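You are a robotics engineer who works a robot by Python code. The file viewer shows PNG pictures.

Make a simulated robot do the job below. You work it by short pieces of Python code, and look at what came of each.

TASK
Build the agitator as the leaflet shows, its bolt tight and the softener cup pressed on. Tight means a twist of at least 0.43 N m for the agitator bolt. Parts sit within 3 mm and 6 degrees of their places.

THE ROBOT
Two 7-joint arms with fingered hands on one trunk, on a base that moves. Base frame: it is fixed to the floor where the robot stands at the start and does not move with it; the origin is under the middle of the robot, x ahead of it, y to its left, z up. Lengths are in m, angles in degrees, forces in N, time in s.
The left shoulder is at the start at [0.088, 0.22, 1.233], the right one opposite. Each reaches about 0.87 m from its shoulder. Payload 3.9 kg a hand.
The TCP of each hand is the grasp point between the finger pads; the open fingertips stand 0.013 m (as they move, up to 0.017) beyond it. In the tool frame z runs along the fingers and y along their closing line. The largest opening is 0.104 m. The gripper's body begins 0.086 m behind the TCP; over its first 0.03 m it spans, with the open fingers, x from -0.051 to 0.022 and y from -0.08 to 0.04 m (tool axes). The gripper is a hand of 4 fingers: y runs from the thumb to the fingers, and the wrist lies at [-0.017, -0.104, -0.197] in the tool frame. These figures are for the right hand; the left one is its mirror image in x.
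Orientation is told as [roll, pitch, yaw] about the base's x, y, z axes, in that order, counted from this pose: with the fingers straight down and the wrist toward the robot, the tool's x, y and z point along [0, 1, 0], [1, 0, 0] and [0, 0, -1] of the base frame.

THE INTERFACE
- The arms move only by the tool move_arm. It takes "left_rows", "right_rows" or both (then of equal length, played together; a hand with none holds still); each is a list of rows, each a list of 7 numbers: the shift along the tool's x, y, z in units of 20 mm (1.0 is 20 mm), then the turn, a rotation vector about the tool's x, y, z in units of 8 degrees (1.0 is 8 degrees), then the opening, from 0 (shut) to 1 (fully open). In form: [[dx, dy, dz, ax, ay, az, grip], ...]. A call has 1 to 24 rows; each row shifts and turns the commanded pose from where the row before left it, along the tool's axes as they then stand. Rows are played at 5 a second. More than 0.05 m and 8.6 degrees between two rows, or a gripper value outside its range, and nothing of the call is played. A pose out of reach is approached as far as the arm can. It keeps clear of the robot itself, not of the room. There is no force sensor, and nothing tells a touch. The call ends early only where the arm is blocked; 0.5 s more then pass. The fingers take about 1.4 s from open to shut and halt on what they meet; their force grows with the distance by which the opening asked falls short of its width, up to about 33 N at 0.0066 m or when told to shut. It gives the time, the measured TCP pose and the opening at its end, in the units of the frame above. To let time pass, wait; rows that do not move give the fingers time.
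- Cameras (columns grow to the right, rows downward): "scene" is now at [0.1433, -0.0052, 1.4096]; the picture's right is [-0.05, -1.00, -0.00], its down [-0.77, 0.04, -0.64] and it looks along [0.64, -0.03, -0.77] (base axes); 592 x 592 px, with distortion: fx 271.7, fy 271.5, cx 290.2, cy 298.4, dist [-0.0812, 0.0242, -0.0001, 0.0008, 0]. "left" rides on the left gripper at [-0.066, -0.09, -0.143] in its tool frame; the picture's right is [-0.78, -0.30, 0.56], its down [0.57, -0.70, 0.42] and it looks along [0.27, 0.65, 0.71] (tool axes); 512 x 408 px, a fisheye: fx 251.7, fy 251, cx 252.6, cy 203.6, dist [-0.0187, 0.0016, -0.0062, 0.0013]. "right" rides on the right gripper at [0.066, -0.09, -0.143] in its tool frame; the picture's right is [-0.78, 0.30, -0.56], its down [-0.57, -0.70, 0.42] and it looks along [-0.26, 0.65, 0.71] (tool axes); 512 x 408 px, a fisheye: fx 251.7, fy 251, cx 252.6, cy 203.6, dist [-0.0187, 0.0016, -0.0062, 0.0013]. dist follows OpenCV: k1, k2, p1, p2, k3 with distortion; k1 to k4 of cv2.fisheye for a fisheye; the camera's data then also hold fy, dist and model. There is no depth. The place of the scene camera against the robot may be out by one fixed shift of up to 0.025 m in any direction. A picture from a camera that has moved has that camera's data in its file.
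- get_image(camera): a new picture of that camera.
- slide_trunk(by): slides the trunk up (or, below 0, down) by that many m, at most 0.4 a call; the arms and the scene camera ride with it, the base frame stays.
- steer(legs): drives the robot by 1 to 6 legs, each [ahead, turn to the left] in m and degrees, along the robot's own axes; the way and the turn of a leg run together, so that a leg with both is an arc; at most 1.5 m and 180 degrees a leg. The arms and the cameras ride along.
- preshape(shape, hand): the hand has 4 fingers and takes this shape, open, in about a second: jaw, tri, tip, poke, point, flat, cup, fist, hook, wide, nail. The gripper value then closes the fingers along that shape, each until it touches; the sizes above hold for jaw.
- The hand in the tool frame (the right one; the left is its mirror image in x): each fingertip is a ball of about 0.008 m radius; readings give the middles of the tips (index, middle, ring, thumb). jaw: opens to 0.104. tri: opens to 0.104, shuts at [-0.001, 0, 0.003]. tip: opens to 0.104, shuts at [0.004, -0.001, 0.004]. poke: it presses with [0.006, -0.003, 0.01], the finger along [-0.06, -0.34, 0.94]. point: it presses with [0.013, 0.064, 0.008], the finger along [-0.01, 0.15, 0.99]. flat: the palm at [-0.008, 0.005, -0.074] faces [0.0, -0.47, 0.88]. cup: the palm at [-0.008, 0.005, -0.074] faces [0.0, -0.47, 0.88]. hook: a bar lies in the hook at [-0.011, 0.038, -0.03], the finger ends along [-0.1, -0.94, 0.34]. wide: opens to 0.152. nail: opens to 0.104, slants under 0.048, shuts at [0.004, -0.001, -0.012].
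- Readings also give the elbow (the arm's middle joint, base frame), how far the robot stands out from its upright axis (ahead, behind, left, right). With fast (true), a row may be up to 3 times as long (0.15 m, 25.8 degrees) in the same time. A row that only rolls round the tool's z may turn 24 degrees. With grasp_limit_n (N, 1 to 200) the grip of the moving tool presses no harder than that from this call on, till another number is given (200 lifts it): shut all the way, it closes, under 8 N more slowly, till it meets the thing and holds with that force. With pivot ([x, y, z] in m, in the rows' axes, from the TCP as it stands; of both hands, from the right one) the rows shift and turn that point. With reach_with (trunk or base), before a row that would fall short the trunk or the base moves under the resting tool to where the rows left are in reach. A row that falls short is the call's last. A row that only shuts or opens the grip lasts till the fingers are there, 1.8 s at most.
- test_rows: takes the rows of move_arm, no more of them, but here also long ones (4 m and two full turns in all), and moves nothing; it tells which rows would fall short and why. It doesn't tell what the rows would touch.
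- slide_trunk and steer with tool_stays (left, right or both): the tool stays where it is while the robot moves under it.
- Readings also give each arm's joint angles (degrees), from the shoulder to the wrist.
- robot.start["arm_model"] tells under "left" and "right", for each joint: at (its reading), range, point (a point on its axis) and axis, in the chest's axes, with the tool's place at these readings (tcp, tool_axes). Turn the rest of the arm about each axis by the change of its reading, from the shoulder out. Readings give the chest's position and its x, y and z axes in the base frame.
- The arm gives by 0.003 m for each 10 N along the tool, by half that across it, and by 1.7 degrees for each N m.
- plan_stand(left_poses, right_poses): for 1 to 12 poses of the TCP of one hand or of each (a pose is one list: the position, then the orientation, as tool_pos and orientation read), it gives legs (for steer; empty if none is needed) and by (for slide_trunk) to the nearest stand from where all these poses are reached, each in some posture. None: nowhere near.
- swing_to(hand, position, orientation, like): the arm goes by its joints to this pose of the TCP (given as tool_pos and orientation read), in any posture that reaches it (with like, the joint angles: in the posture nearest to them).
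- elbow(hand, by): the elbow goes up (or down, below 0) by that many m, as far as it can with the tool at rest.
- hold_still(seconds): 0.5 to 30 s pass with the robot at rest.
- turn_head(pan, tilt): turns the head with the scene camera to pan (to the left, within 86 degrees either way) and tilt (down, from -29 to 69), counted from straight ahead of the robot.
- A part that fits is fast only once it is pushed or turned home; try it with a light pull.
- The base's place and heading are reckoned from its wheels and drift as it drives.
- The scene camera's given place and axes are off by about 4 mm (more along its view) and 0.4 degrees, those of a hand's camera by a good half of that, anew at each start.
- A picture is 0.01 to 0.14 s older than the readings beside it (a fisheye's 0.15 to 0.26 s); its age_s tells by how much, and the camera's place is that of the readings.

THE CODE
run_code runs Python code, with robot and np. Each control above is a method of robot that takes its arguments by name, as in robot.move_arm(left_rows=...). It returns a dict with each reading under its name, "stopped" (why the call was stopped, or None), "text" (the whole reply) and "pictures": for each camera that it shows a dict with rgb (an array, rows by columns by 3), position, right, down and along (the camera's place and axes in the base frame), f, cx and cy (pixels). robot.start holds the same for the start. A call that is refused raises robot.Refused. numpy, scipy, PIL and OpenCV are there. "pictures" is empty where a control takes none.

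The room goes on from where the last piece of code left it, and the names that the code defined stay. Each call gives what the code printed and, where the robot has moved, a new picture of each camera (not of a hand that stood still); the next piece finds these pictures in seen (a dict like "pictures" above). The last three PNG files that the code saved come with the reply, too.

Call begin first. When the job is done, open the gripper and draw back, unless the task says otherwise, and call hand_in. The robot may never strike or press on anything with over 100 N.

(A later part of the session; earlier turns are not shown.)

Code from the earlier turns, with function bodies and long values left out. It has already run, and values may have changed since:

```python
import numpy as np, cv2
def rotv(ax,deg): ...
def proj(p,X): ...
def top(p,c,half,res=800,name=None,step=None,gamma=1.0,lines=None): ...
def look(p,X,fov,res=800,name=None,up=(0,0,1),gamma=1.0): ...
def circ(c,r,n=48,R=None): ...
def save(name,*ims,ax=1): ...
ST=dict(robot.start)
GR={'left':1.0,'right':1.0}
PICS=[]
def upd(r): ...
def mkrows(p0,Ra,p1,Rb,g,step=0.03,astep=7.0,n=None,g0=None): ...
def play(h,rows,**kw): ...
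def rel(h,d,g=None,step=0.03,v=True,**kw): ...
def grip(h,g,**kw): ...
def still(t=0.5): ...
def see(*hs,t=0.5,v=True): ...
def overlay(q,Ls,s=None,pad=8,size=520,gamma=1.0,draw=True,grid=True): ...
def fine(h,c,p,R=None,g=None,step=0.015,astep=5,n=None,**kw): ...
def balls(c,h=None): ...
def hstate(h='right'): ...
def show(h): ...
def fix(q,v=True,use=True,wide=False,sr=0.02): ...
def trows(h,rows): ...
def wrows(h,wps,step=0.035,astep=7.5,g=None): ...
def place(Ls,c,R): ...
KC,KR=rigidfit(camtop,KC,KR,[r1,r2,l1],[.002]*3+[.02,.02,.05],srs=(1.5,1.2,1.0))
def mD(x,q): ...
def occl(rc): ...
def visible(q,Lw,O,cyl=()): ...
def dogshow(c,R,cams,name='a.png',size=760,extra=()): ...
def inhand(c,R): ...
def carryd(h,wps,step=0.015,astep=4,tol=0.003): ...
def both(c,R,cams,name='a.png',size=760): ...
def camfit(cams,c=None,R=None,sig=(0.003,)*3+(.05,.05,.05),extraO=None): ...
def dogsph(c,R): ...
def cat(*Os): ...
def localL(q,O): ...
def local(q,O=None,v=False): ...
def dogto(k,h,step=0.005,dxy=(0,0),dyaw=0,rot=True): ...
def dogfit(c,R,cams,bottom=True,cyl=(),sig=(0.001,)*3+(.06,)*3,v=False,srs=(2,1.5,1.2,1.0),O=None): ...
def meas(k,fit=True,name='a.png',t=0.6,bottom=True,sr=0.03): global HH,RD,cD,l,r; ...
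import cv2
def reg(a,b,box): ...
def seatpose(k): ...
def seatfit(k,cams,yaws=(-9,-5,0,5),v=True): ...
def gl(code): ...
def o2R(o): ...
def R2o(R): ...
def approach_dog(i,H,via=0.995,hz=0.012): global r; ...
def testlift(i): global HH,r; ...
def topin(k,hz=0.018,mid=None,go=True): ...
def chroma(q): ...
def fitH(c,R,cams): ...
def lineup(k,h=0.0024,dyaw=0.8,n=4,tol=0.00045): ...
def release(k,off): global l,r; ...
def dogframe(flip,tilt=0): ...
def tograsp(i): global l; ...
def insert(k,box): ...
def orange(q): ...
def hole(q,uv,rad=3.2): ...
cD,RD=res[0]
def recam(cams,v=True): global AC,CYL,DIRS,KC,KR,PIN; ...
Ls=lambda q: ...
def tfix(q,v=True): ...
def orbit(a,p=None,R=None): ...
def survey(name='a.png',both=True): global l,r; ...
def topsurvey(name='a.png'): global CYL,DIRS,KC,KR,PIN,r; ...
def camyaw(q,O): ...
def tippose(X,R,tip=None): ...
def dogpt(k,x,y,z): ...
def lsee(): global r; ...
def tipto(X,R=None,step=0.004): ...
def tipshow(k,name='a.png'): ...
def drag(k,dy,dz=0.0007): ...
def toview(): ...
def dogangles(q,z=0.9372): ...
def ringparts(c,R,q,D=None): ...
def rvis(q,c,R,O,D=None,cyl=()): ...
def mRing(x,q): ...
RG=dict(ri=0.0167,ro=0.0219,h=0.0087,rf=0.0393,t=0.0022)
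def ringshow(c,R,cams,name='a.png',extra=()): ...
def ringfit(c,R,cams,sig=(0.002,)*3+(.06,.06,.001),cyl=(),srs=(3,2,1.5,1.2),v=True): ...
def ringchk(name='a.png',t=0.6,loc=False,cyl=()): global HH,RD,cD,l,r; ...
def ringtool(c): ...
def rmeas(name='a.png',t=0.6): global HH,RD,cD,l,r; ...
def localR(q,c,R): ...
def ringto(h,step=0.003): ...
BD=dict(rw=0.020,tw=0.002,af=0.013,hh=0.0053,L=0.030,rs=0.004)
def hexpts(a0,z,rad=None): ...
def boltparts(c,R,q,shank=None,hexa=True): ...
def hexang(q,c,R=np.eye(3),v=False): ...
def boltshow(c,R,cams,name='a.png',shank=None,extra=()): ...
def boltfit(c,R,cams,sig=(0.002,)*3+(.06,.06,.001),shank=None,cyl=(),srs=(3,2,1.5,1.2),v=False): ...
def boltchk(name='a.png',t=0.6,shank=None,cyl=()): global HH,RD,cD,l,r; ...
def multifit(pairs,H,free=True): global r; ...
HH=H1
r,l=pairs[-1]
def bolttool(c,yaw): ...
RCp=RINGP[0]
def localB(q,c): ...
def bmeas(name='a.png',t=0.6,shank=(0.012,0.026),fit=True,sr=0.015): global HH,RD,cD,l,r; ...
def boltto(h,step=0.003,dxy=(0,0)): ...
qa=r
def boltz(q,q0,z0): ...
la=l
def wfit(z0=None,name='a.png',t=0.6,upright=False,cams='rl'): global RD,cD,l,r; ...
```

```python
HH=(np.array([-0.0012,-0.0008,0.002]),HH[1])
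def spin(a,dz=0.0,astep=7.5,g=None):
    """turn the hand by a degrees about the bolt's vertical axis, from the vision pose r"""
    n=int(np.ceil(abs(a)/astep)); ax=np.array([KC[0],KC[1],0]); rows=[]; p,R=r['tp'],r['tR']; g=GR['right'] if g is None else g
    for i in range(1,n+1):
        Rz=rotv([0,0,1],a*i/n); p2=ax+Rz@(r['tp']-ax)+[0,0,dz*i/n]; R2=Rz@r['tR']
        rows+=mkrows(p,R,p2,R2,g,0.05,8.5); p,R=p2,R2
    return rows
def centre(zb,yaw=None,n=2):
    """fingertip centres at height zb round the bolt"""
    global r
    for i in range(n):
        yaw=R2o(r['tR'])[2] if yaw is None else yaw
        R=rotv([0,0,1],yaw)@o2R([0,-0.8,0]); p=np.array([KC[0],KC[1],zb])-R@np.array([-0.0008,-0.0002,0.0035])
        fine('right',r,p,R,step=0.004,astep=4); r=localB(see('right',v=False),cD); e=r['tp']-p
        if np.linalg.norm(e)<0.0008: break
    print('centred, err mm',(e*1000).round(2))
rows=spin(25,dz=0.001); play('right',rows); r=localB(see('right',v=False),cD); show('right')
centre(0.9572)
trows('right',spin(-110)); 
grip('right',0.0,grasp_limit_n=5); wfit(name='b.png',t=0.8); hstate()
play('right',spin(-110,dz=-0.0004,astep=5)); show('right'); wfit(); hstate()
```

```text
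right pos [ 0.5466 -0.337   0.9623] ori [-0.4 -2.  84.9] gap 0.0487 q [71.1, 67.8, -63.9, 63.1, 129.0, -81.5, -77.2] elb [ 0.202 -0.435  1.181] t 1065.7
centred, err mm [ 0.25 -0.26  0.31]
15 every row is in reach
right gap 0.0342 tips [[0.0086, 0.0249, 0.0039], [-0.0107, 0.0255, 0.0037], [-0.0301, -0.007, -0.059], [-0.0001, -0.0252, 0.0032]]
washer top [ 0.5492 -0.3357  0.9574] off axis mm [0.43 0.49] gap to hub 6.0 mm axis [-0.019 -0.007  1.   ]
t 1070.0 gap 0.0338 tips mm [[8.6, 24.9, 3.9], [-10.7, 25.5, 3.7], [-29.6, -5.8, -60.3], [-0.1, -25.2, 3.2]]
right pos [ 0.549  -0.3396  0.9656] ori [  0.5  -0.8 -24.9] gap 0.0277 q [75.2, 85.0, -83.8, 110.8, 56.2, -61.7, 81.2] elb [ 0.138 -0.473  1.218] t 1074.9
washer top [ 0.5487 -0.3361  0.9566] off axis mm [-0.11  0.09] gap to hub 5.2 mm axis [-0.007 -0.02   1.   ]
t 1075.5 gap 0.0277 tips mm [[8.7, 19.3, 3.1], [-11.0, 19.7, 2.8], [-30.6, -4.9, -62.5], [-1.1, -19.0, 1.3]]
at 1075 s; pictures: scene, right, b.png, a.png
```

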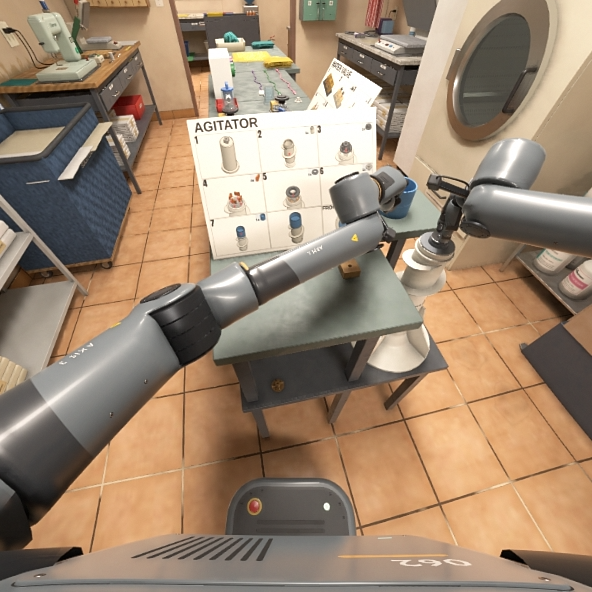

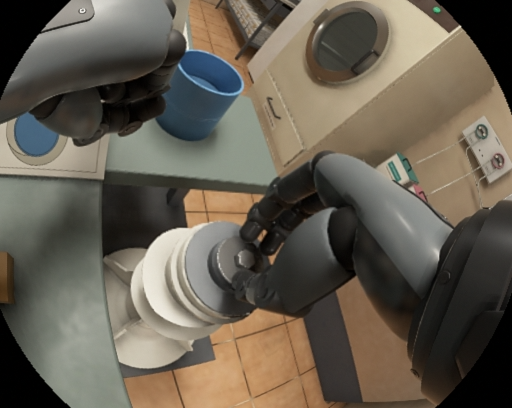

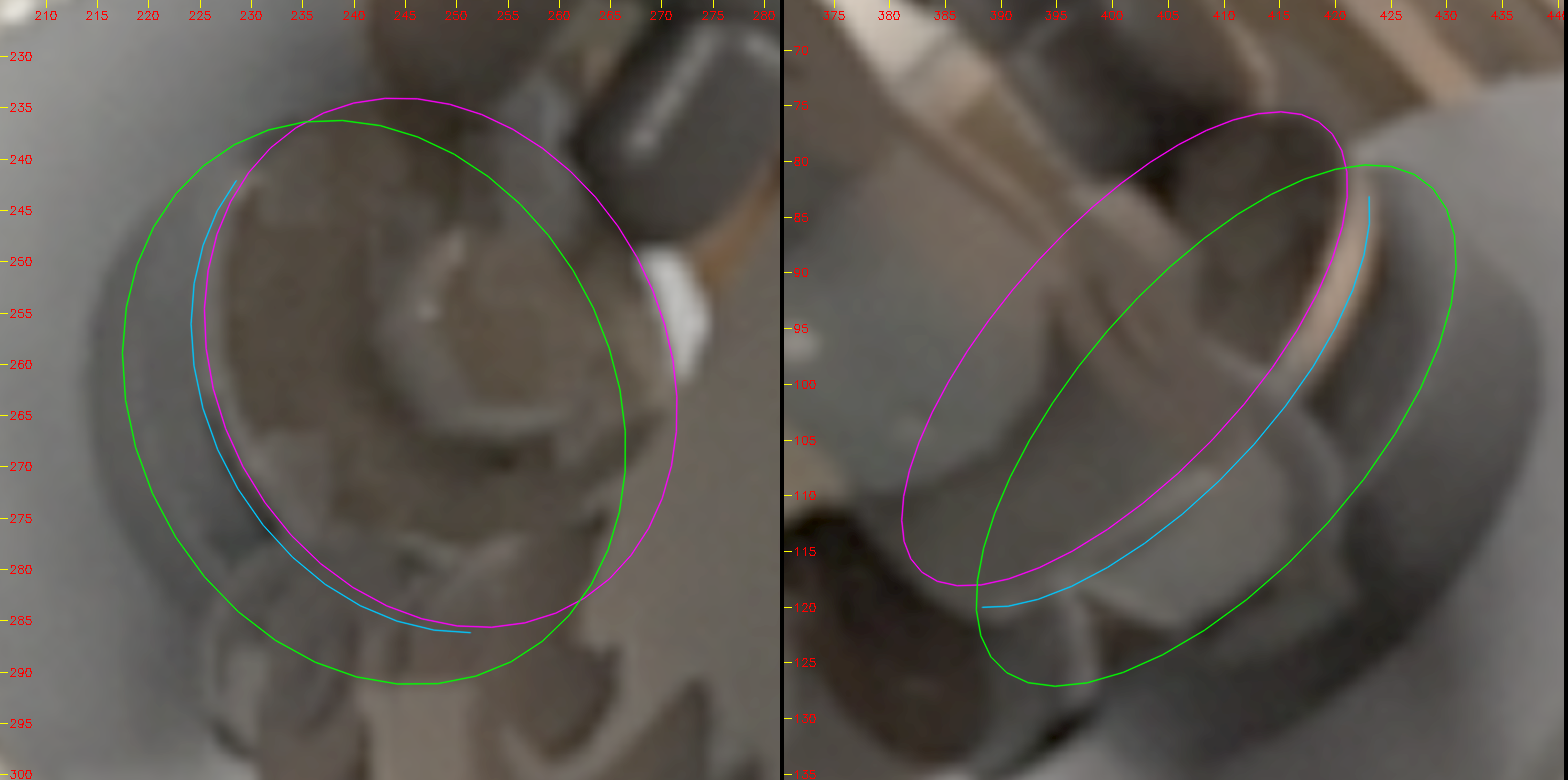

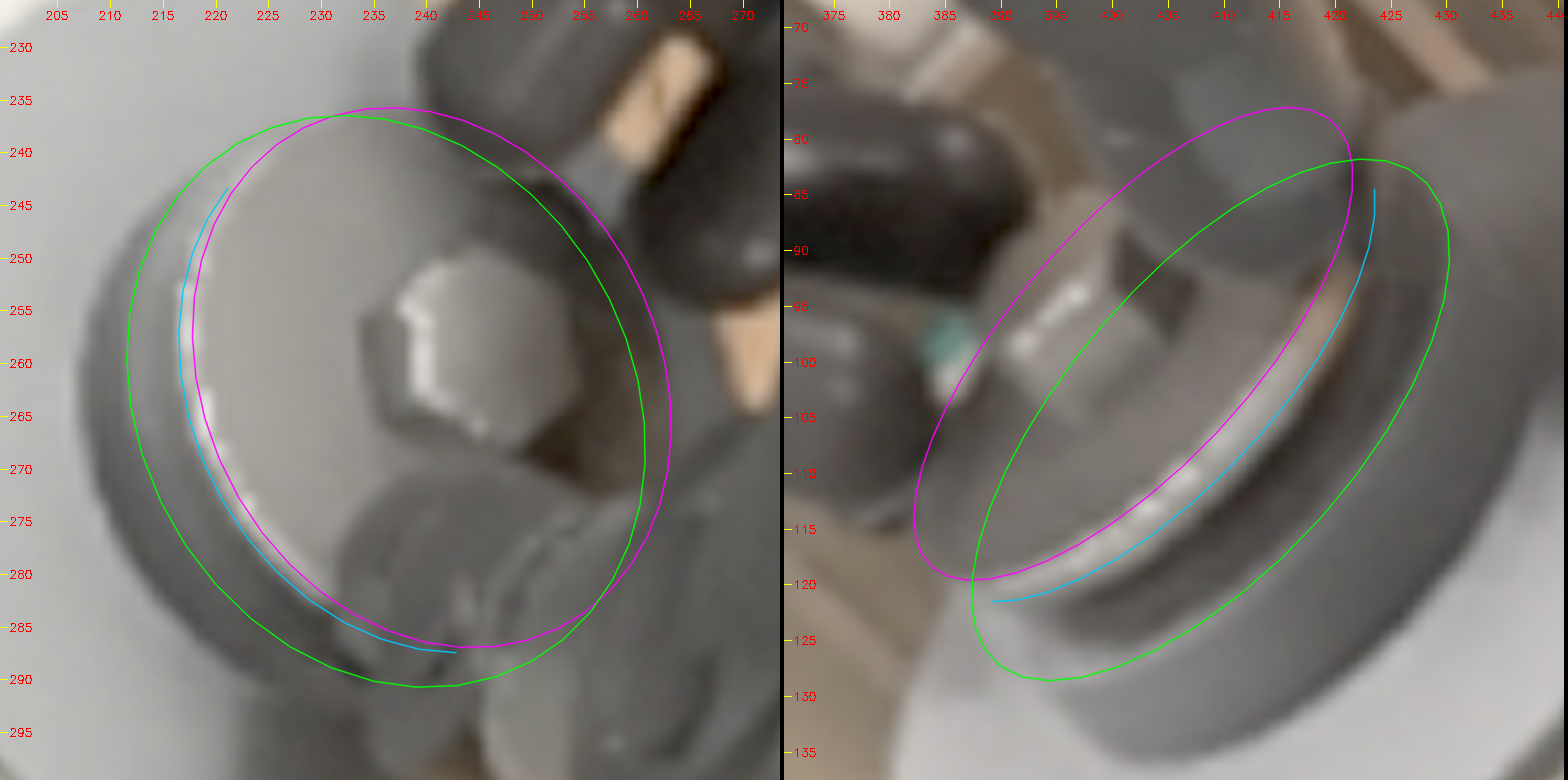

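```python
grip('right',0.45); rel('right',[0,0,0.03],step=0.008,v=False)
upd(robot.preshape(shape='tip',hand='right')); GR['right']=1.0
play('right',wrows('right',[([0.60,-0.385,0.995],o2R([0,0,0])),([0.615,-0.395,0.985],o2R([0,0,0]))],g=0.7)); show('right')
wfit(name='b.png')
def hexview(q,c,res=500,half=0.024): return top(q,[c[0],c[1],c[2]+BD['hh']],half,res=res,gamma=0.8)
print(hexang(r,cD))
save('a.png',hexview(r,cD,760),look(l,cD,16,res=760,gamma=0.7))
```

```text
right gap 0.0475 tips [[0.0098, 0.0317, 0.0034], [-0.0107, 0.0303, 0.0038], [-0.0297, -0.0071, -0.0539], [-0.0001, -0.0342, 0.003]]
right pos [ 0.6168 -0.3948  0.9831] ori [ 0.2  0.2 -0.1] gap 0.0749 q [77.7, 79.3, -81.8, 86.2, 82.5, -46.8, 30.7] elb [ 0.163 -0.459  1.213] t 1080.3
washer top [ 0.5486 -0.3358  0.9568] off axis mm [-0.19  0.4 ] gap to hub 5.5 mm axis [-0.007 -0.017  1.   ]
(np.float64(48.89023269707513), np.float64(0.025624640755727245))
at 1081 s; pictures: scene, right, b.png, a.png
```

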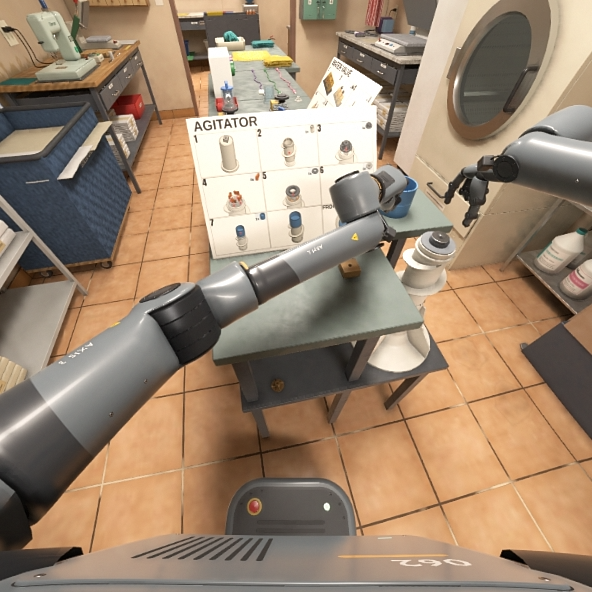

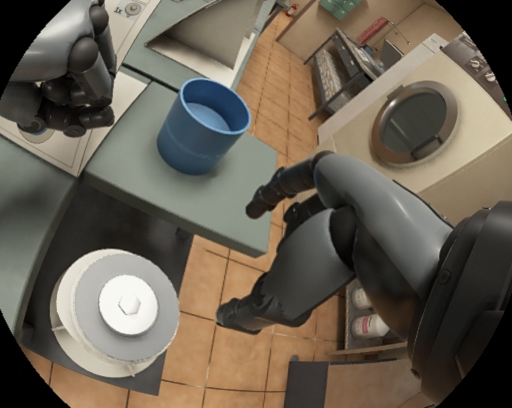

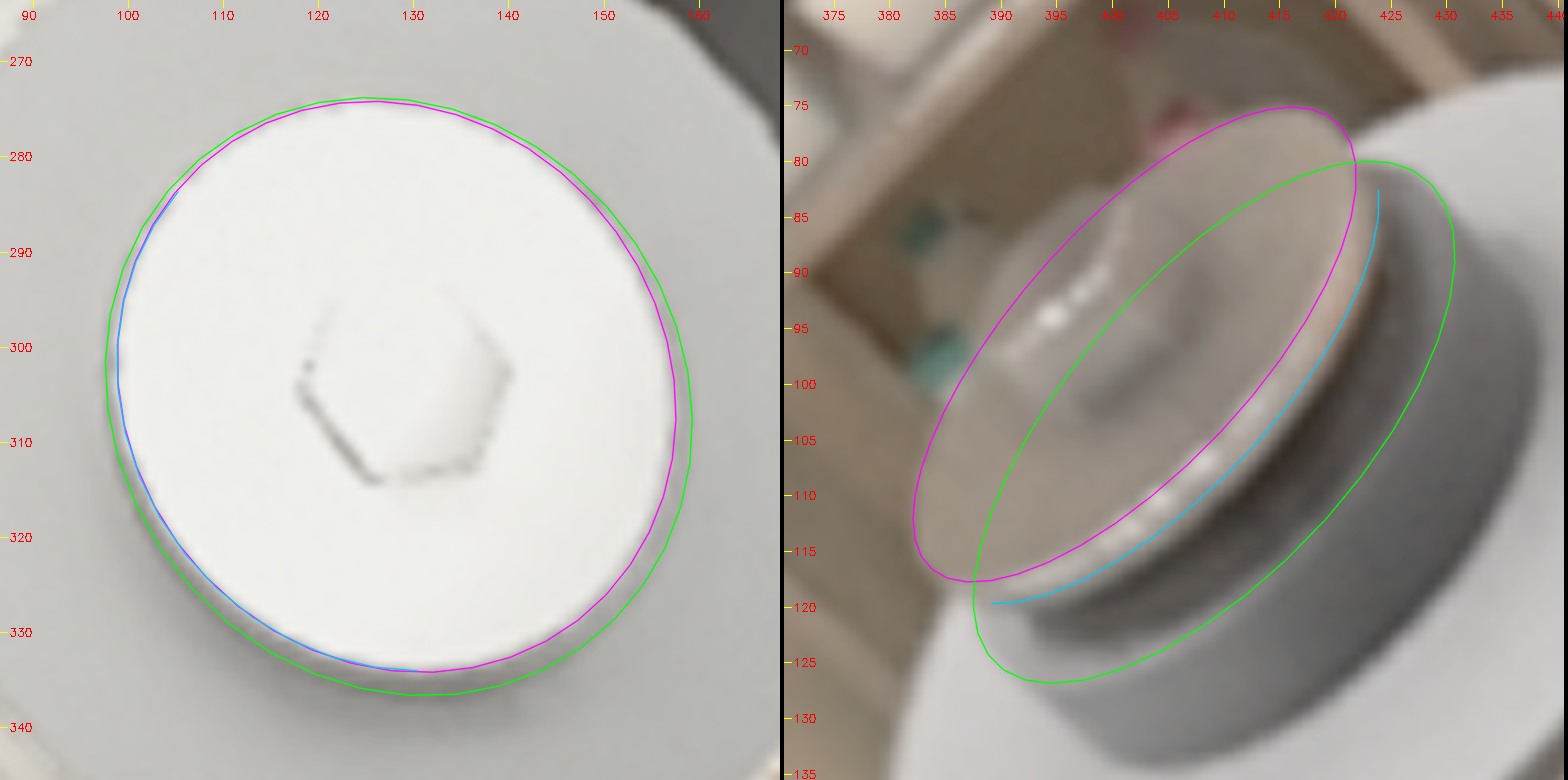

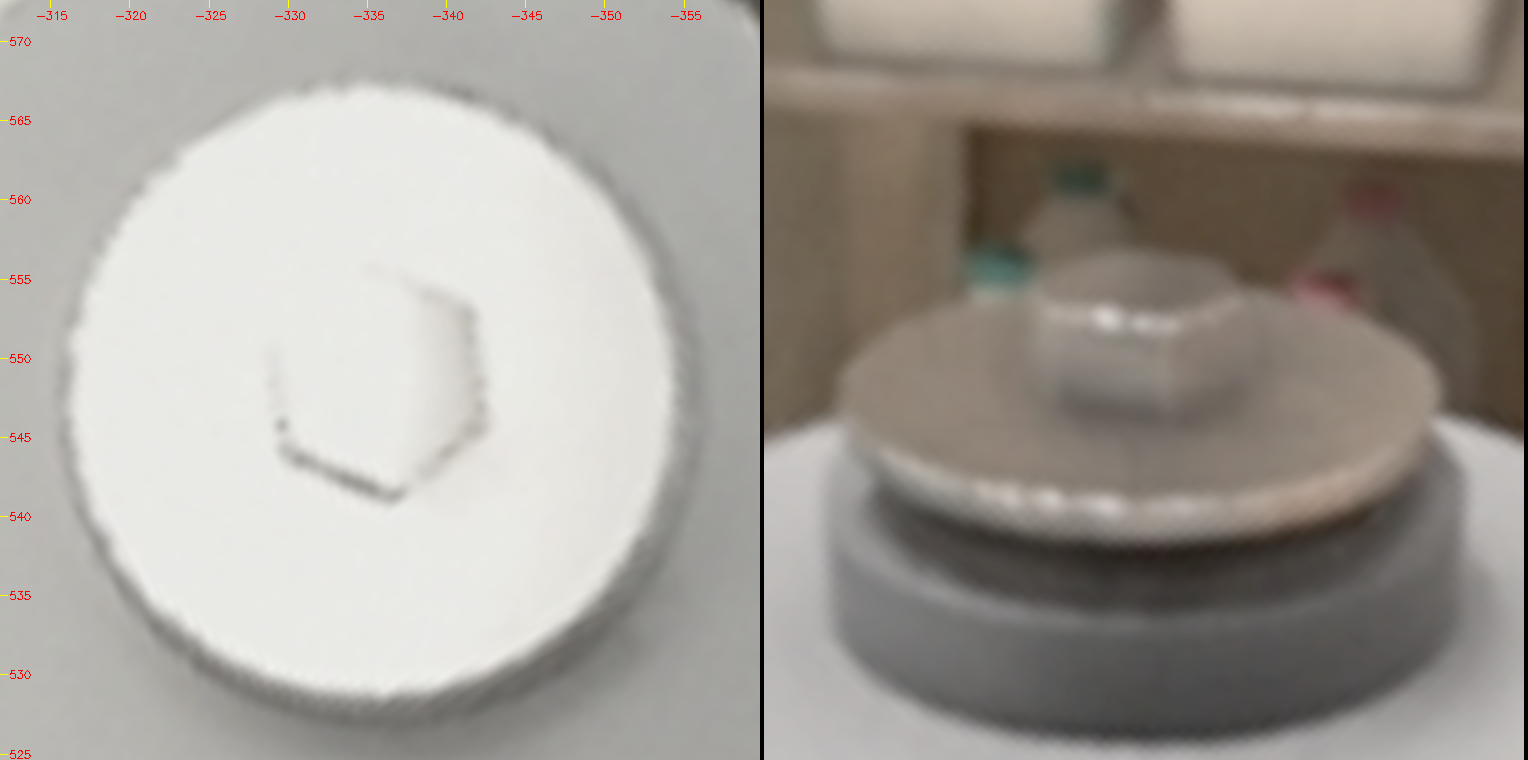

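```python
hstate(); TIP=np.array([0.0108,0.0429,0.0036]); Rn=o2R([0,0,0])
def lsee():
    global r
    r=localB(see('right',t=0.6,v=False),cD); return r['tp']+r['tR']@TIP
def onw(az,z,rad=0.016): return np.array([KC[0]+rad*np.cos(np.radians(az)),KC[1]+rad*np.sin(np.radians(az)),z])
p,R=tippose(onw(0,0.975),Rn)
rows=wrows('right',[([p[0]+0.02,p[1]-0.01,0.995],Rn),(p,Rn)],step=0.02); play('right',rows); lsee()
tipto(onw(0,0.969),Rn); tipto(onw(0,0.9662),step=0.002); l1=see('left',t=0,v=False); b=tipto(onw(0,0.9638),step=0.001); l=see('left',t=0,v=False)
save('a.png',look(l1,cD+[0,0,0.004],20,res=520,gamma=0.6),look(l,cD+[0,0,0.004],20,res=520,gamma=0.6),look(r,cD,20,res=520,gamma=0.6))
```

```text
t 1080.9 gap 0.0748 tips mm [[10.7, 42.9, 5.3], [-10.7, -4.0, -45.5], [-29.7, -7.1, -53.9], [0.1, -44.8, 2.9]]
ball [ 0.5655 -0.3362  0.969 ] err mm [ 0.69 -0.   -0.02] loc [-0.8 -0.4  0.9]
ball [ 0.5645 -0.3357  0.9659] err mm [-0.31  0.52 -0.29] loc [-0.8 -0.5  0.8]
ball [ 0.5648 -0.3357  0.9653] err mm [0.   0.49 1.49] loc [-0.6 -0.4  0.6]
at 1087 s; pictures: scene, right, a.png
```

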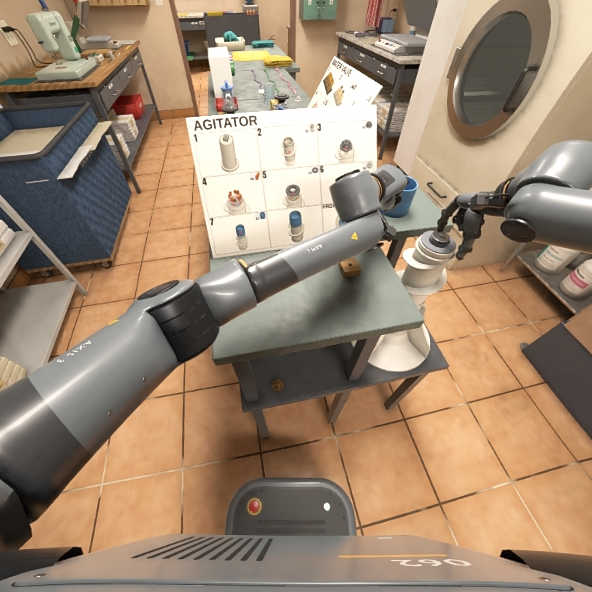

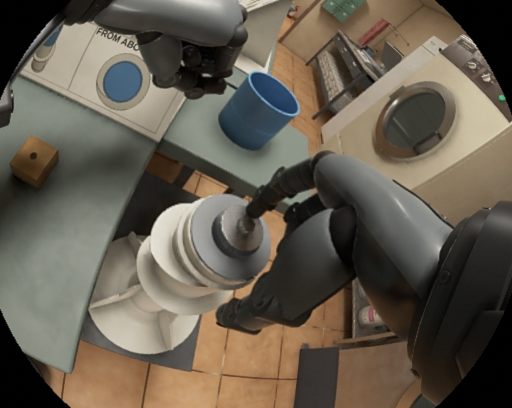

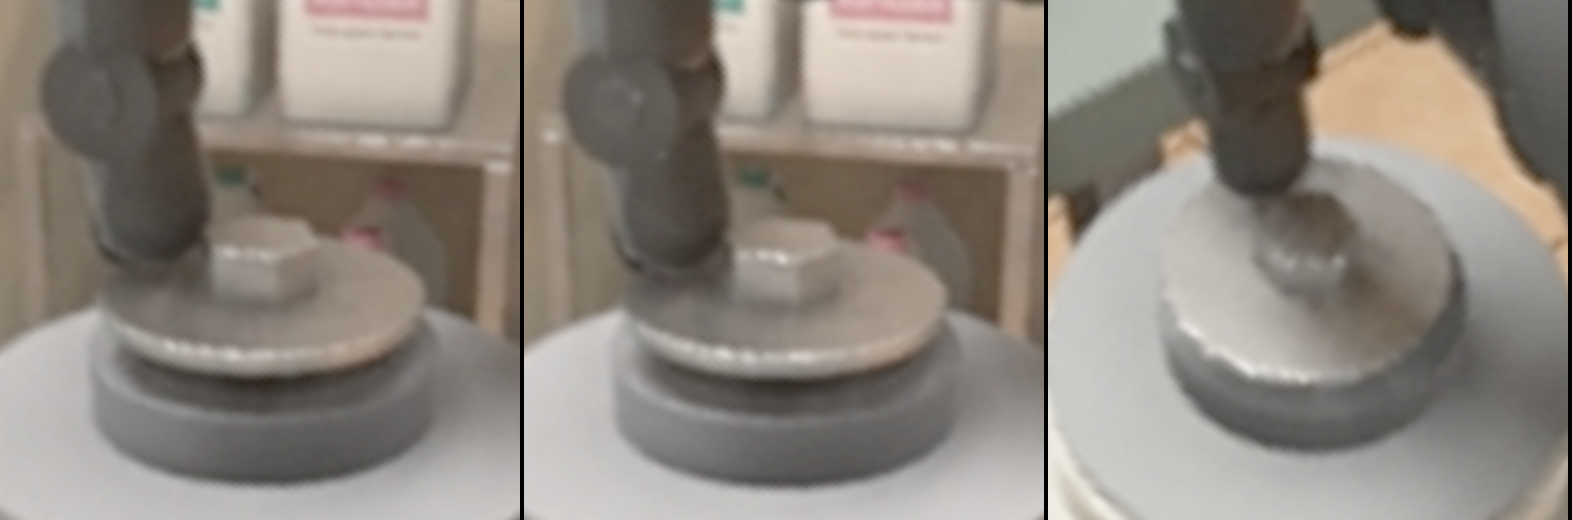

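```python
AZ=0.0
def crank(deg,dz=0.0,step=15.0,rad=0.016):
    global AZ
    n=int(np.ceil(abs(deg)/step)); rows=[]; tR=r['tR']
    for i in range(n):
        d=onw(AZ-deg*(i+1)/n,0,rad)-onw(AZ-deg*i/n,0,rad)+[0,0,dz/n]; rows.append([*(tR.T@d/0.02),0,0,0,GR['right']])
    for i in range(0,n,24): play('right',rows[i:i+24])
    AZ=(AZ-deg)%360
def bview(name='a.png',prev=None):
    ims=[look(l,cD+[0,0,0.002],17,res=520,gamma=0.6),top(r,[KC[0],KC[1],cD[2]+0.003],0.03,res=520,gamma=0.7)]
    if prev is not None: ims=[look(prev,cD+[0,0,0.002],17,res=520,gamma=0.6)]+ims
    save(name,*ims)
lp=l; crank(75,dz=-0.0003); wfit(name='b.png'); b=r['tp']+r['tR']@TIP; print('ball',b.round(4),'err',((b-onw(AZ,b[2]))*1000).round(2)); bview(prev=lp)
```

```text
washer top [ 0.549  -0.3363  0.9567] off axis mm [ 0.14 -0.06] gap to hub 5.3 mm axis [-0.008 -0.017  1.   ]
ball [ 0.5542 -0.3514  0.9651] err [1.23 0.2  0.  ]
at 1089 s; pictures: scene, right, b.png, a.png
```

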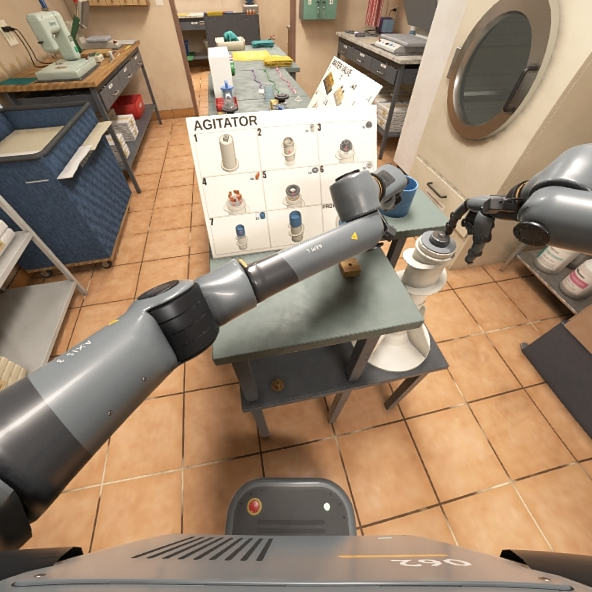

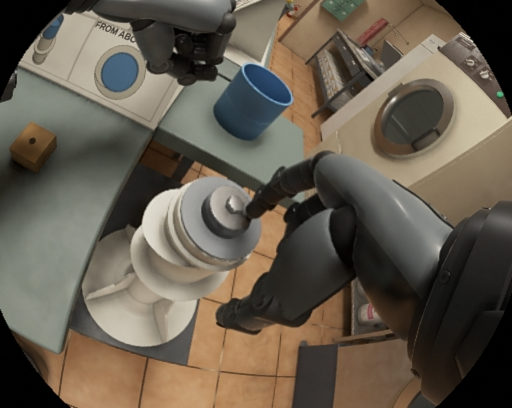

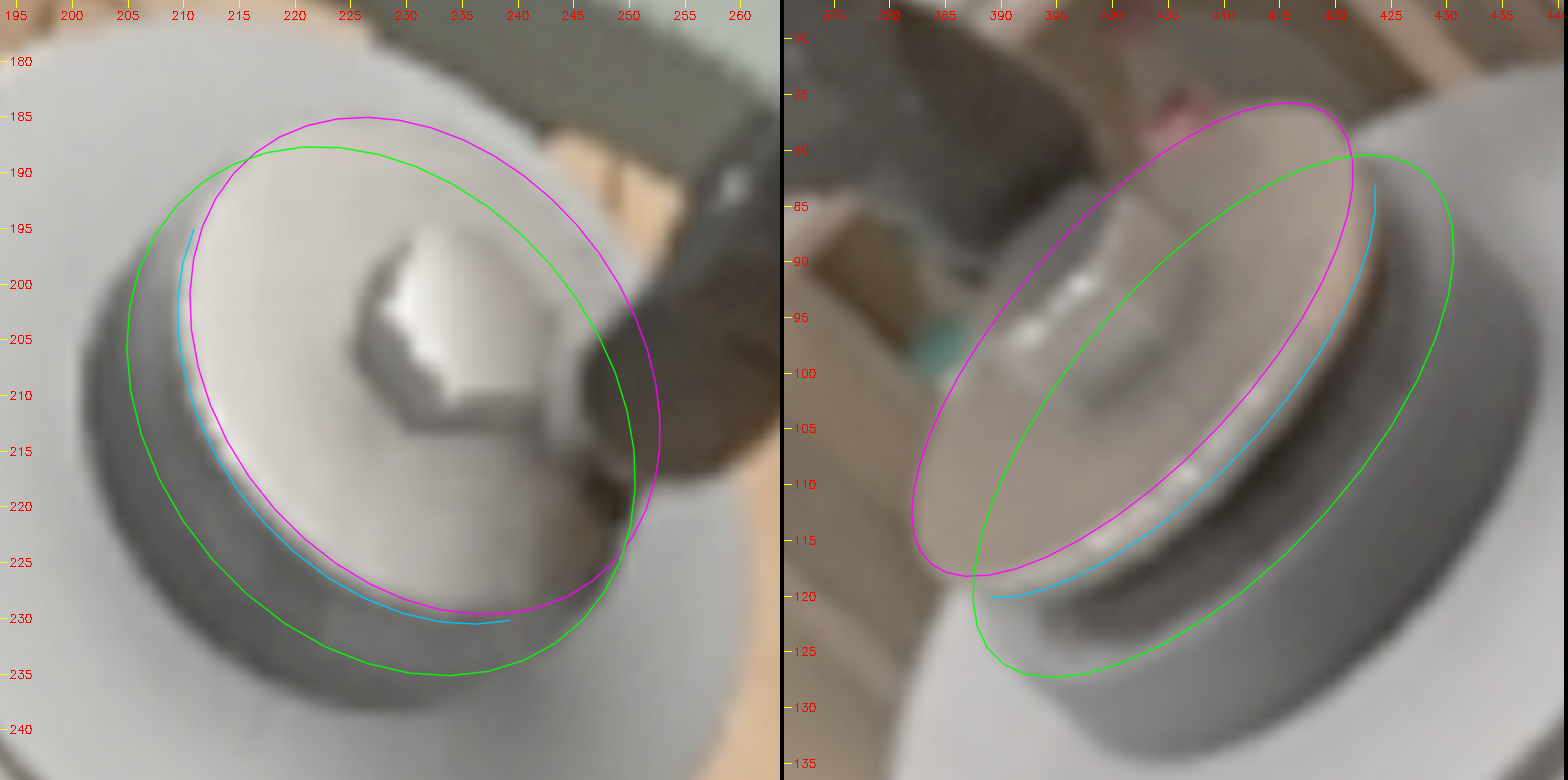

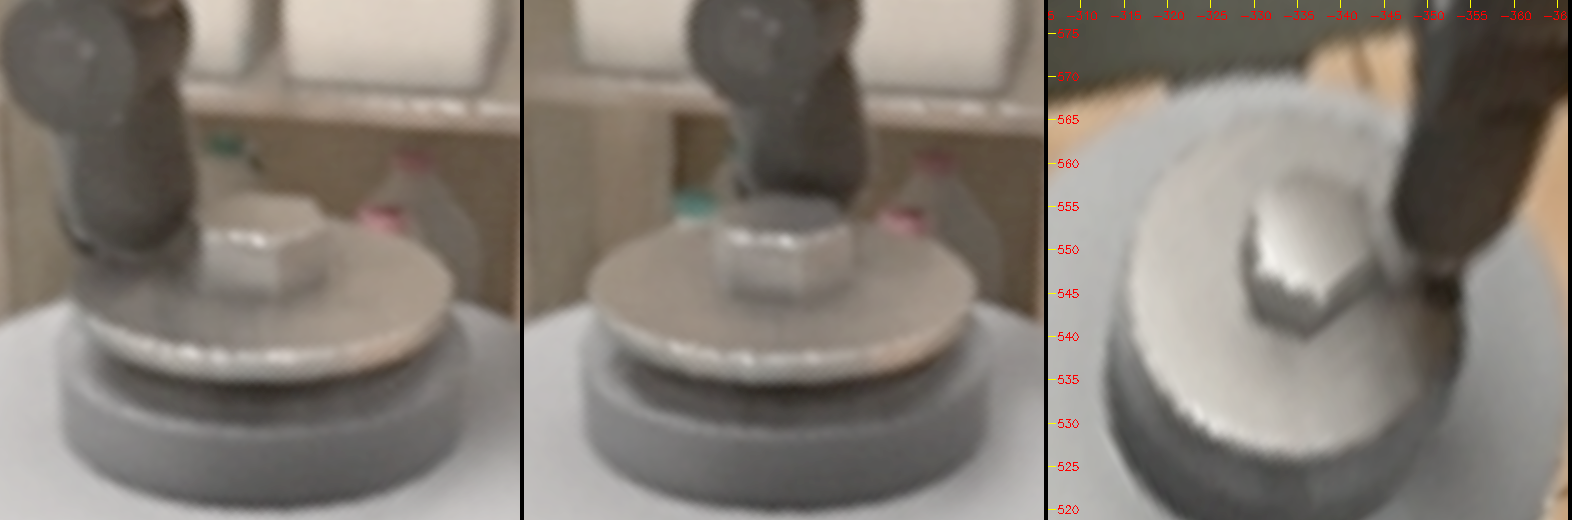

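```python
lp=l; crank(30,dz=-0.0001); wfit(name='b.png'); b=r['tp']+r['tR']@TIP; print('ball',b.round(4),'err',((b-onw(AZ,b[2]))*1000).round(2)); bview('b.png',prev=lp)
```

```text
washer top [ 0.5492 -0.3362  0.9564] off axis mm [0.35 0.02] gap to hub 5.1 mm axis [-0.004  0.012  1.   ]
ball [ 0.5455 -0.3519  0.9652] err [ 0.83 -0.25  0.  ]
at 1091 s; pictures: scene, right, b.png
```

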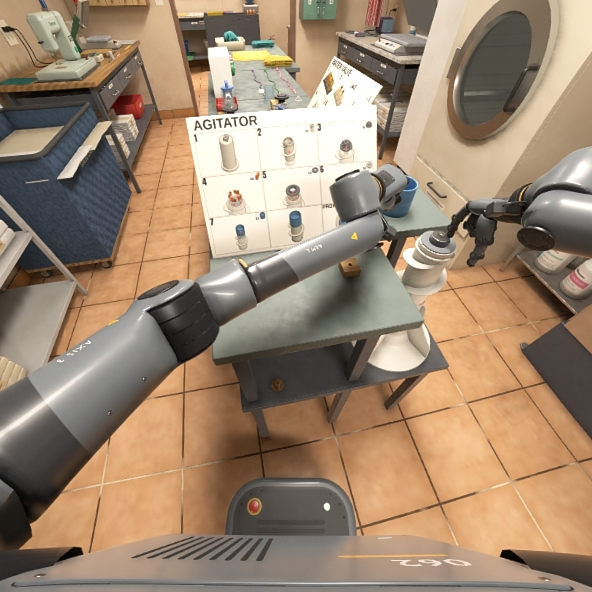

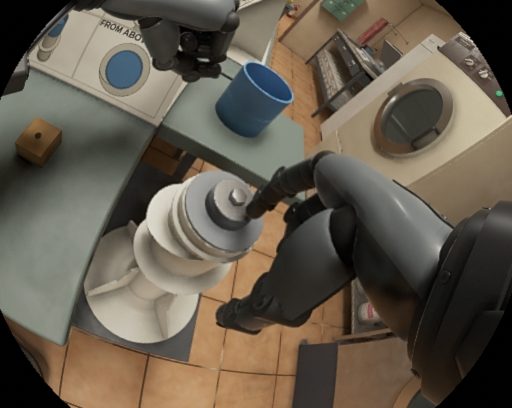

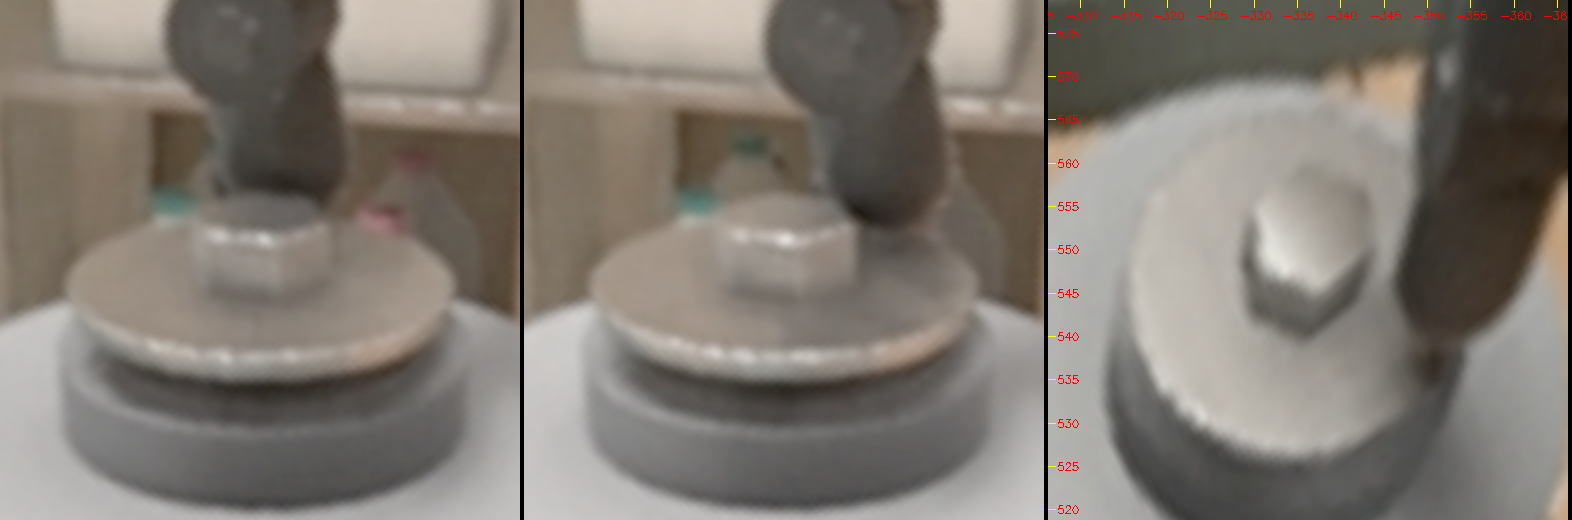

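```python
Ls_=[q for q in PICS[-40:] if q['cam']=='left']
print([(q['id'],q['st']['time'] if 'time' in q['st'] else None,q['st']['right_orientation'][2],q['st']['right_finger_gap']) for q in Ls_])
sel=[fix(q,False) for q in Ls_[-11:-4]]
ims=[look(q,[KC[0],KC[1],0.960],12,res=390,gamma=0.6) for q in sel]
save('a.png',*ims[:4]); save('b.png',*ims[4:])
print([q['id'] for q in sel])
Rs_=[fix(PICS[q['id']-1],False) for q in sel if PICS[q['id']-1]['cam']=='right']
save('c.png',*[top(q,[KC[0],KC[1],0.9625],0.016,res=390,gamma=0.7) for q in Rs_[1:5]]); print([q['id'] for q in Rs_])
```

```text
[(440, None, 60.3, 0.031), (442, None, 60.3, 0.031), (444, None, 59.8, 0.031), (446, None, 60.2, 0.031), (448, None, 59.8, 0.031), (450, None, 60.1, 0.031), (452, None, 60.1, 0.031), (454, None, 60.1, 0.031), (456, None, 60.1, 0.031), (458, None, 60.1, 0.0312), (460, None, 60.1, 0.0487), (465, None, 85.0, 0.0338), (467, None, -24.8, 0.0277), (469, None, 0.0, 0.0748), (473, None, 0.0, 0.0748), (475, None, 0.0, 0.0747), (477, None, 0.0, 0.0739), (479, None, 0.0, 0.0739)]
[454, 456, 458, 460, 465, 467, 469]
[453, 455, 457, 459, 464, 466, 468]
at 1091 s; pictures: a.png, b.png, c.png
```

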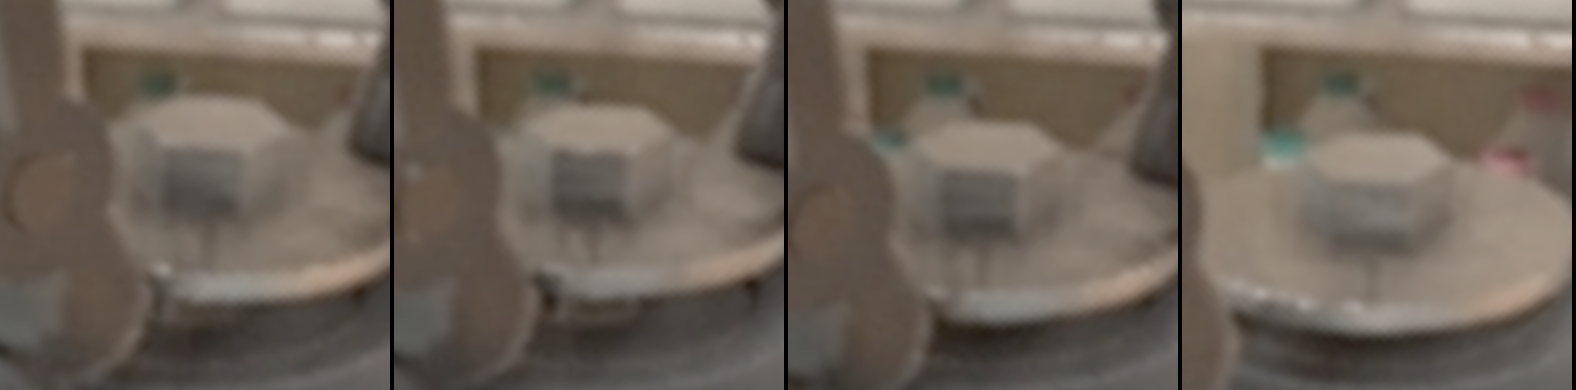

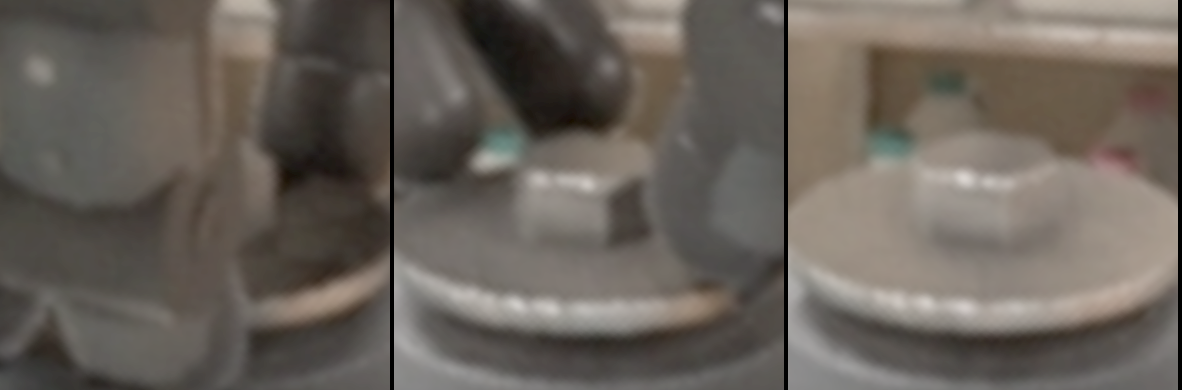

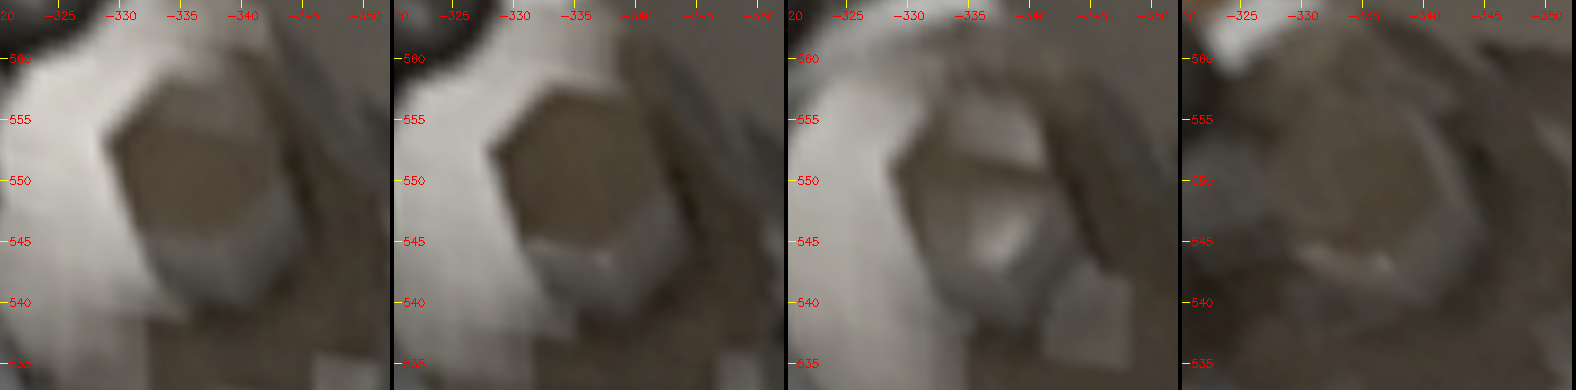

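```python
rel('right',[0,0,0.006],step=0.003,v=False); rel('right',[0,0,0.025],step=0.012,v=False)
upd(robot.preshape(shape='tri',hand='right')); GR['right']=1.0; grip('right',0.47)
R=rotv([0,0,1],35)@o2R([0,-0.8,0])
play('right',wrows('right',[([KC[0],KC[1],0.995],R),([KC[0],KC[1],0.975],R)])); r=localB(see('right',v=False),cD)
centre(0.964,35,n=1); centre(0.9560,35,n=3); hstate(); lp=see('left',t=0,v=False)
grip('right',0.0,grasp_limit_n=8); wfit(name='b.png',t=0.8); hstate(); print('balls z',[round(float(balls(r)[i][2]),4) for i in (0,1,3)])
bview(prev=lp)
```

```text
right gap 0.0494 tips [[0.0096, 0.0321, 0.0039], [-0.0105, 0.0322, 0.0038], [-0.0297, -0.0071, -0.0539], [0.0, -0.034, 0.0027]]
centred, err mm [1.26 0.88 0.54]
centred, err mm [-0.02  0.53  0.34]
t 1100.8 gap 0.0493 tips mm [[9.6, 32.1, 3.9], [-10.5, 32.2, 3.8], [-29.7, -7.1, -53.9], [0.0, -34.0, 2.7]]
right gap 0.0331 tips [[0.0089, 0.0246, 0.0038], [-0.0113, 0.0229, 0.0043], [-0.0297, -0.0075, -0.0587], [0.0003, -0.0259, 0.0029]]
washer top [ 0.5493 -0.3364  0.9565] off axis mm [ 0.46 -0.19] gap to hub 5.1 mm axis [-0.002  0.009  1.   ]
t 1103.1 gap 0.033 tips mm [[8.9, 24.6, 3.8], [-11.3, 22.9, 4.3], [-30.3, -6.4, -62.8], [0.3, -25.9, 2.9]]
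balls z [0.9557, 0.9552, 0.9564]
at 1103 s; pictures: scene, right, b.png, a.png
```

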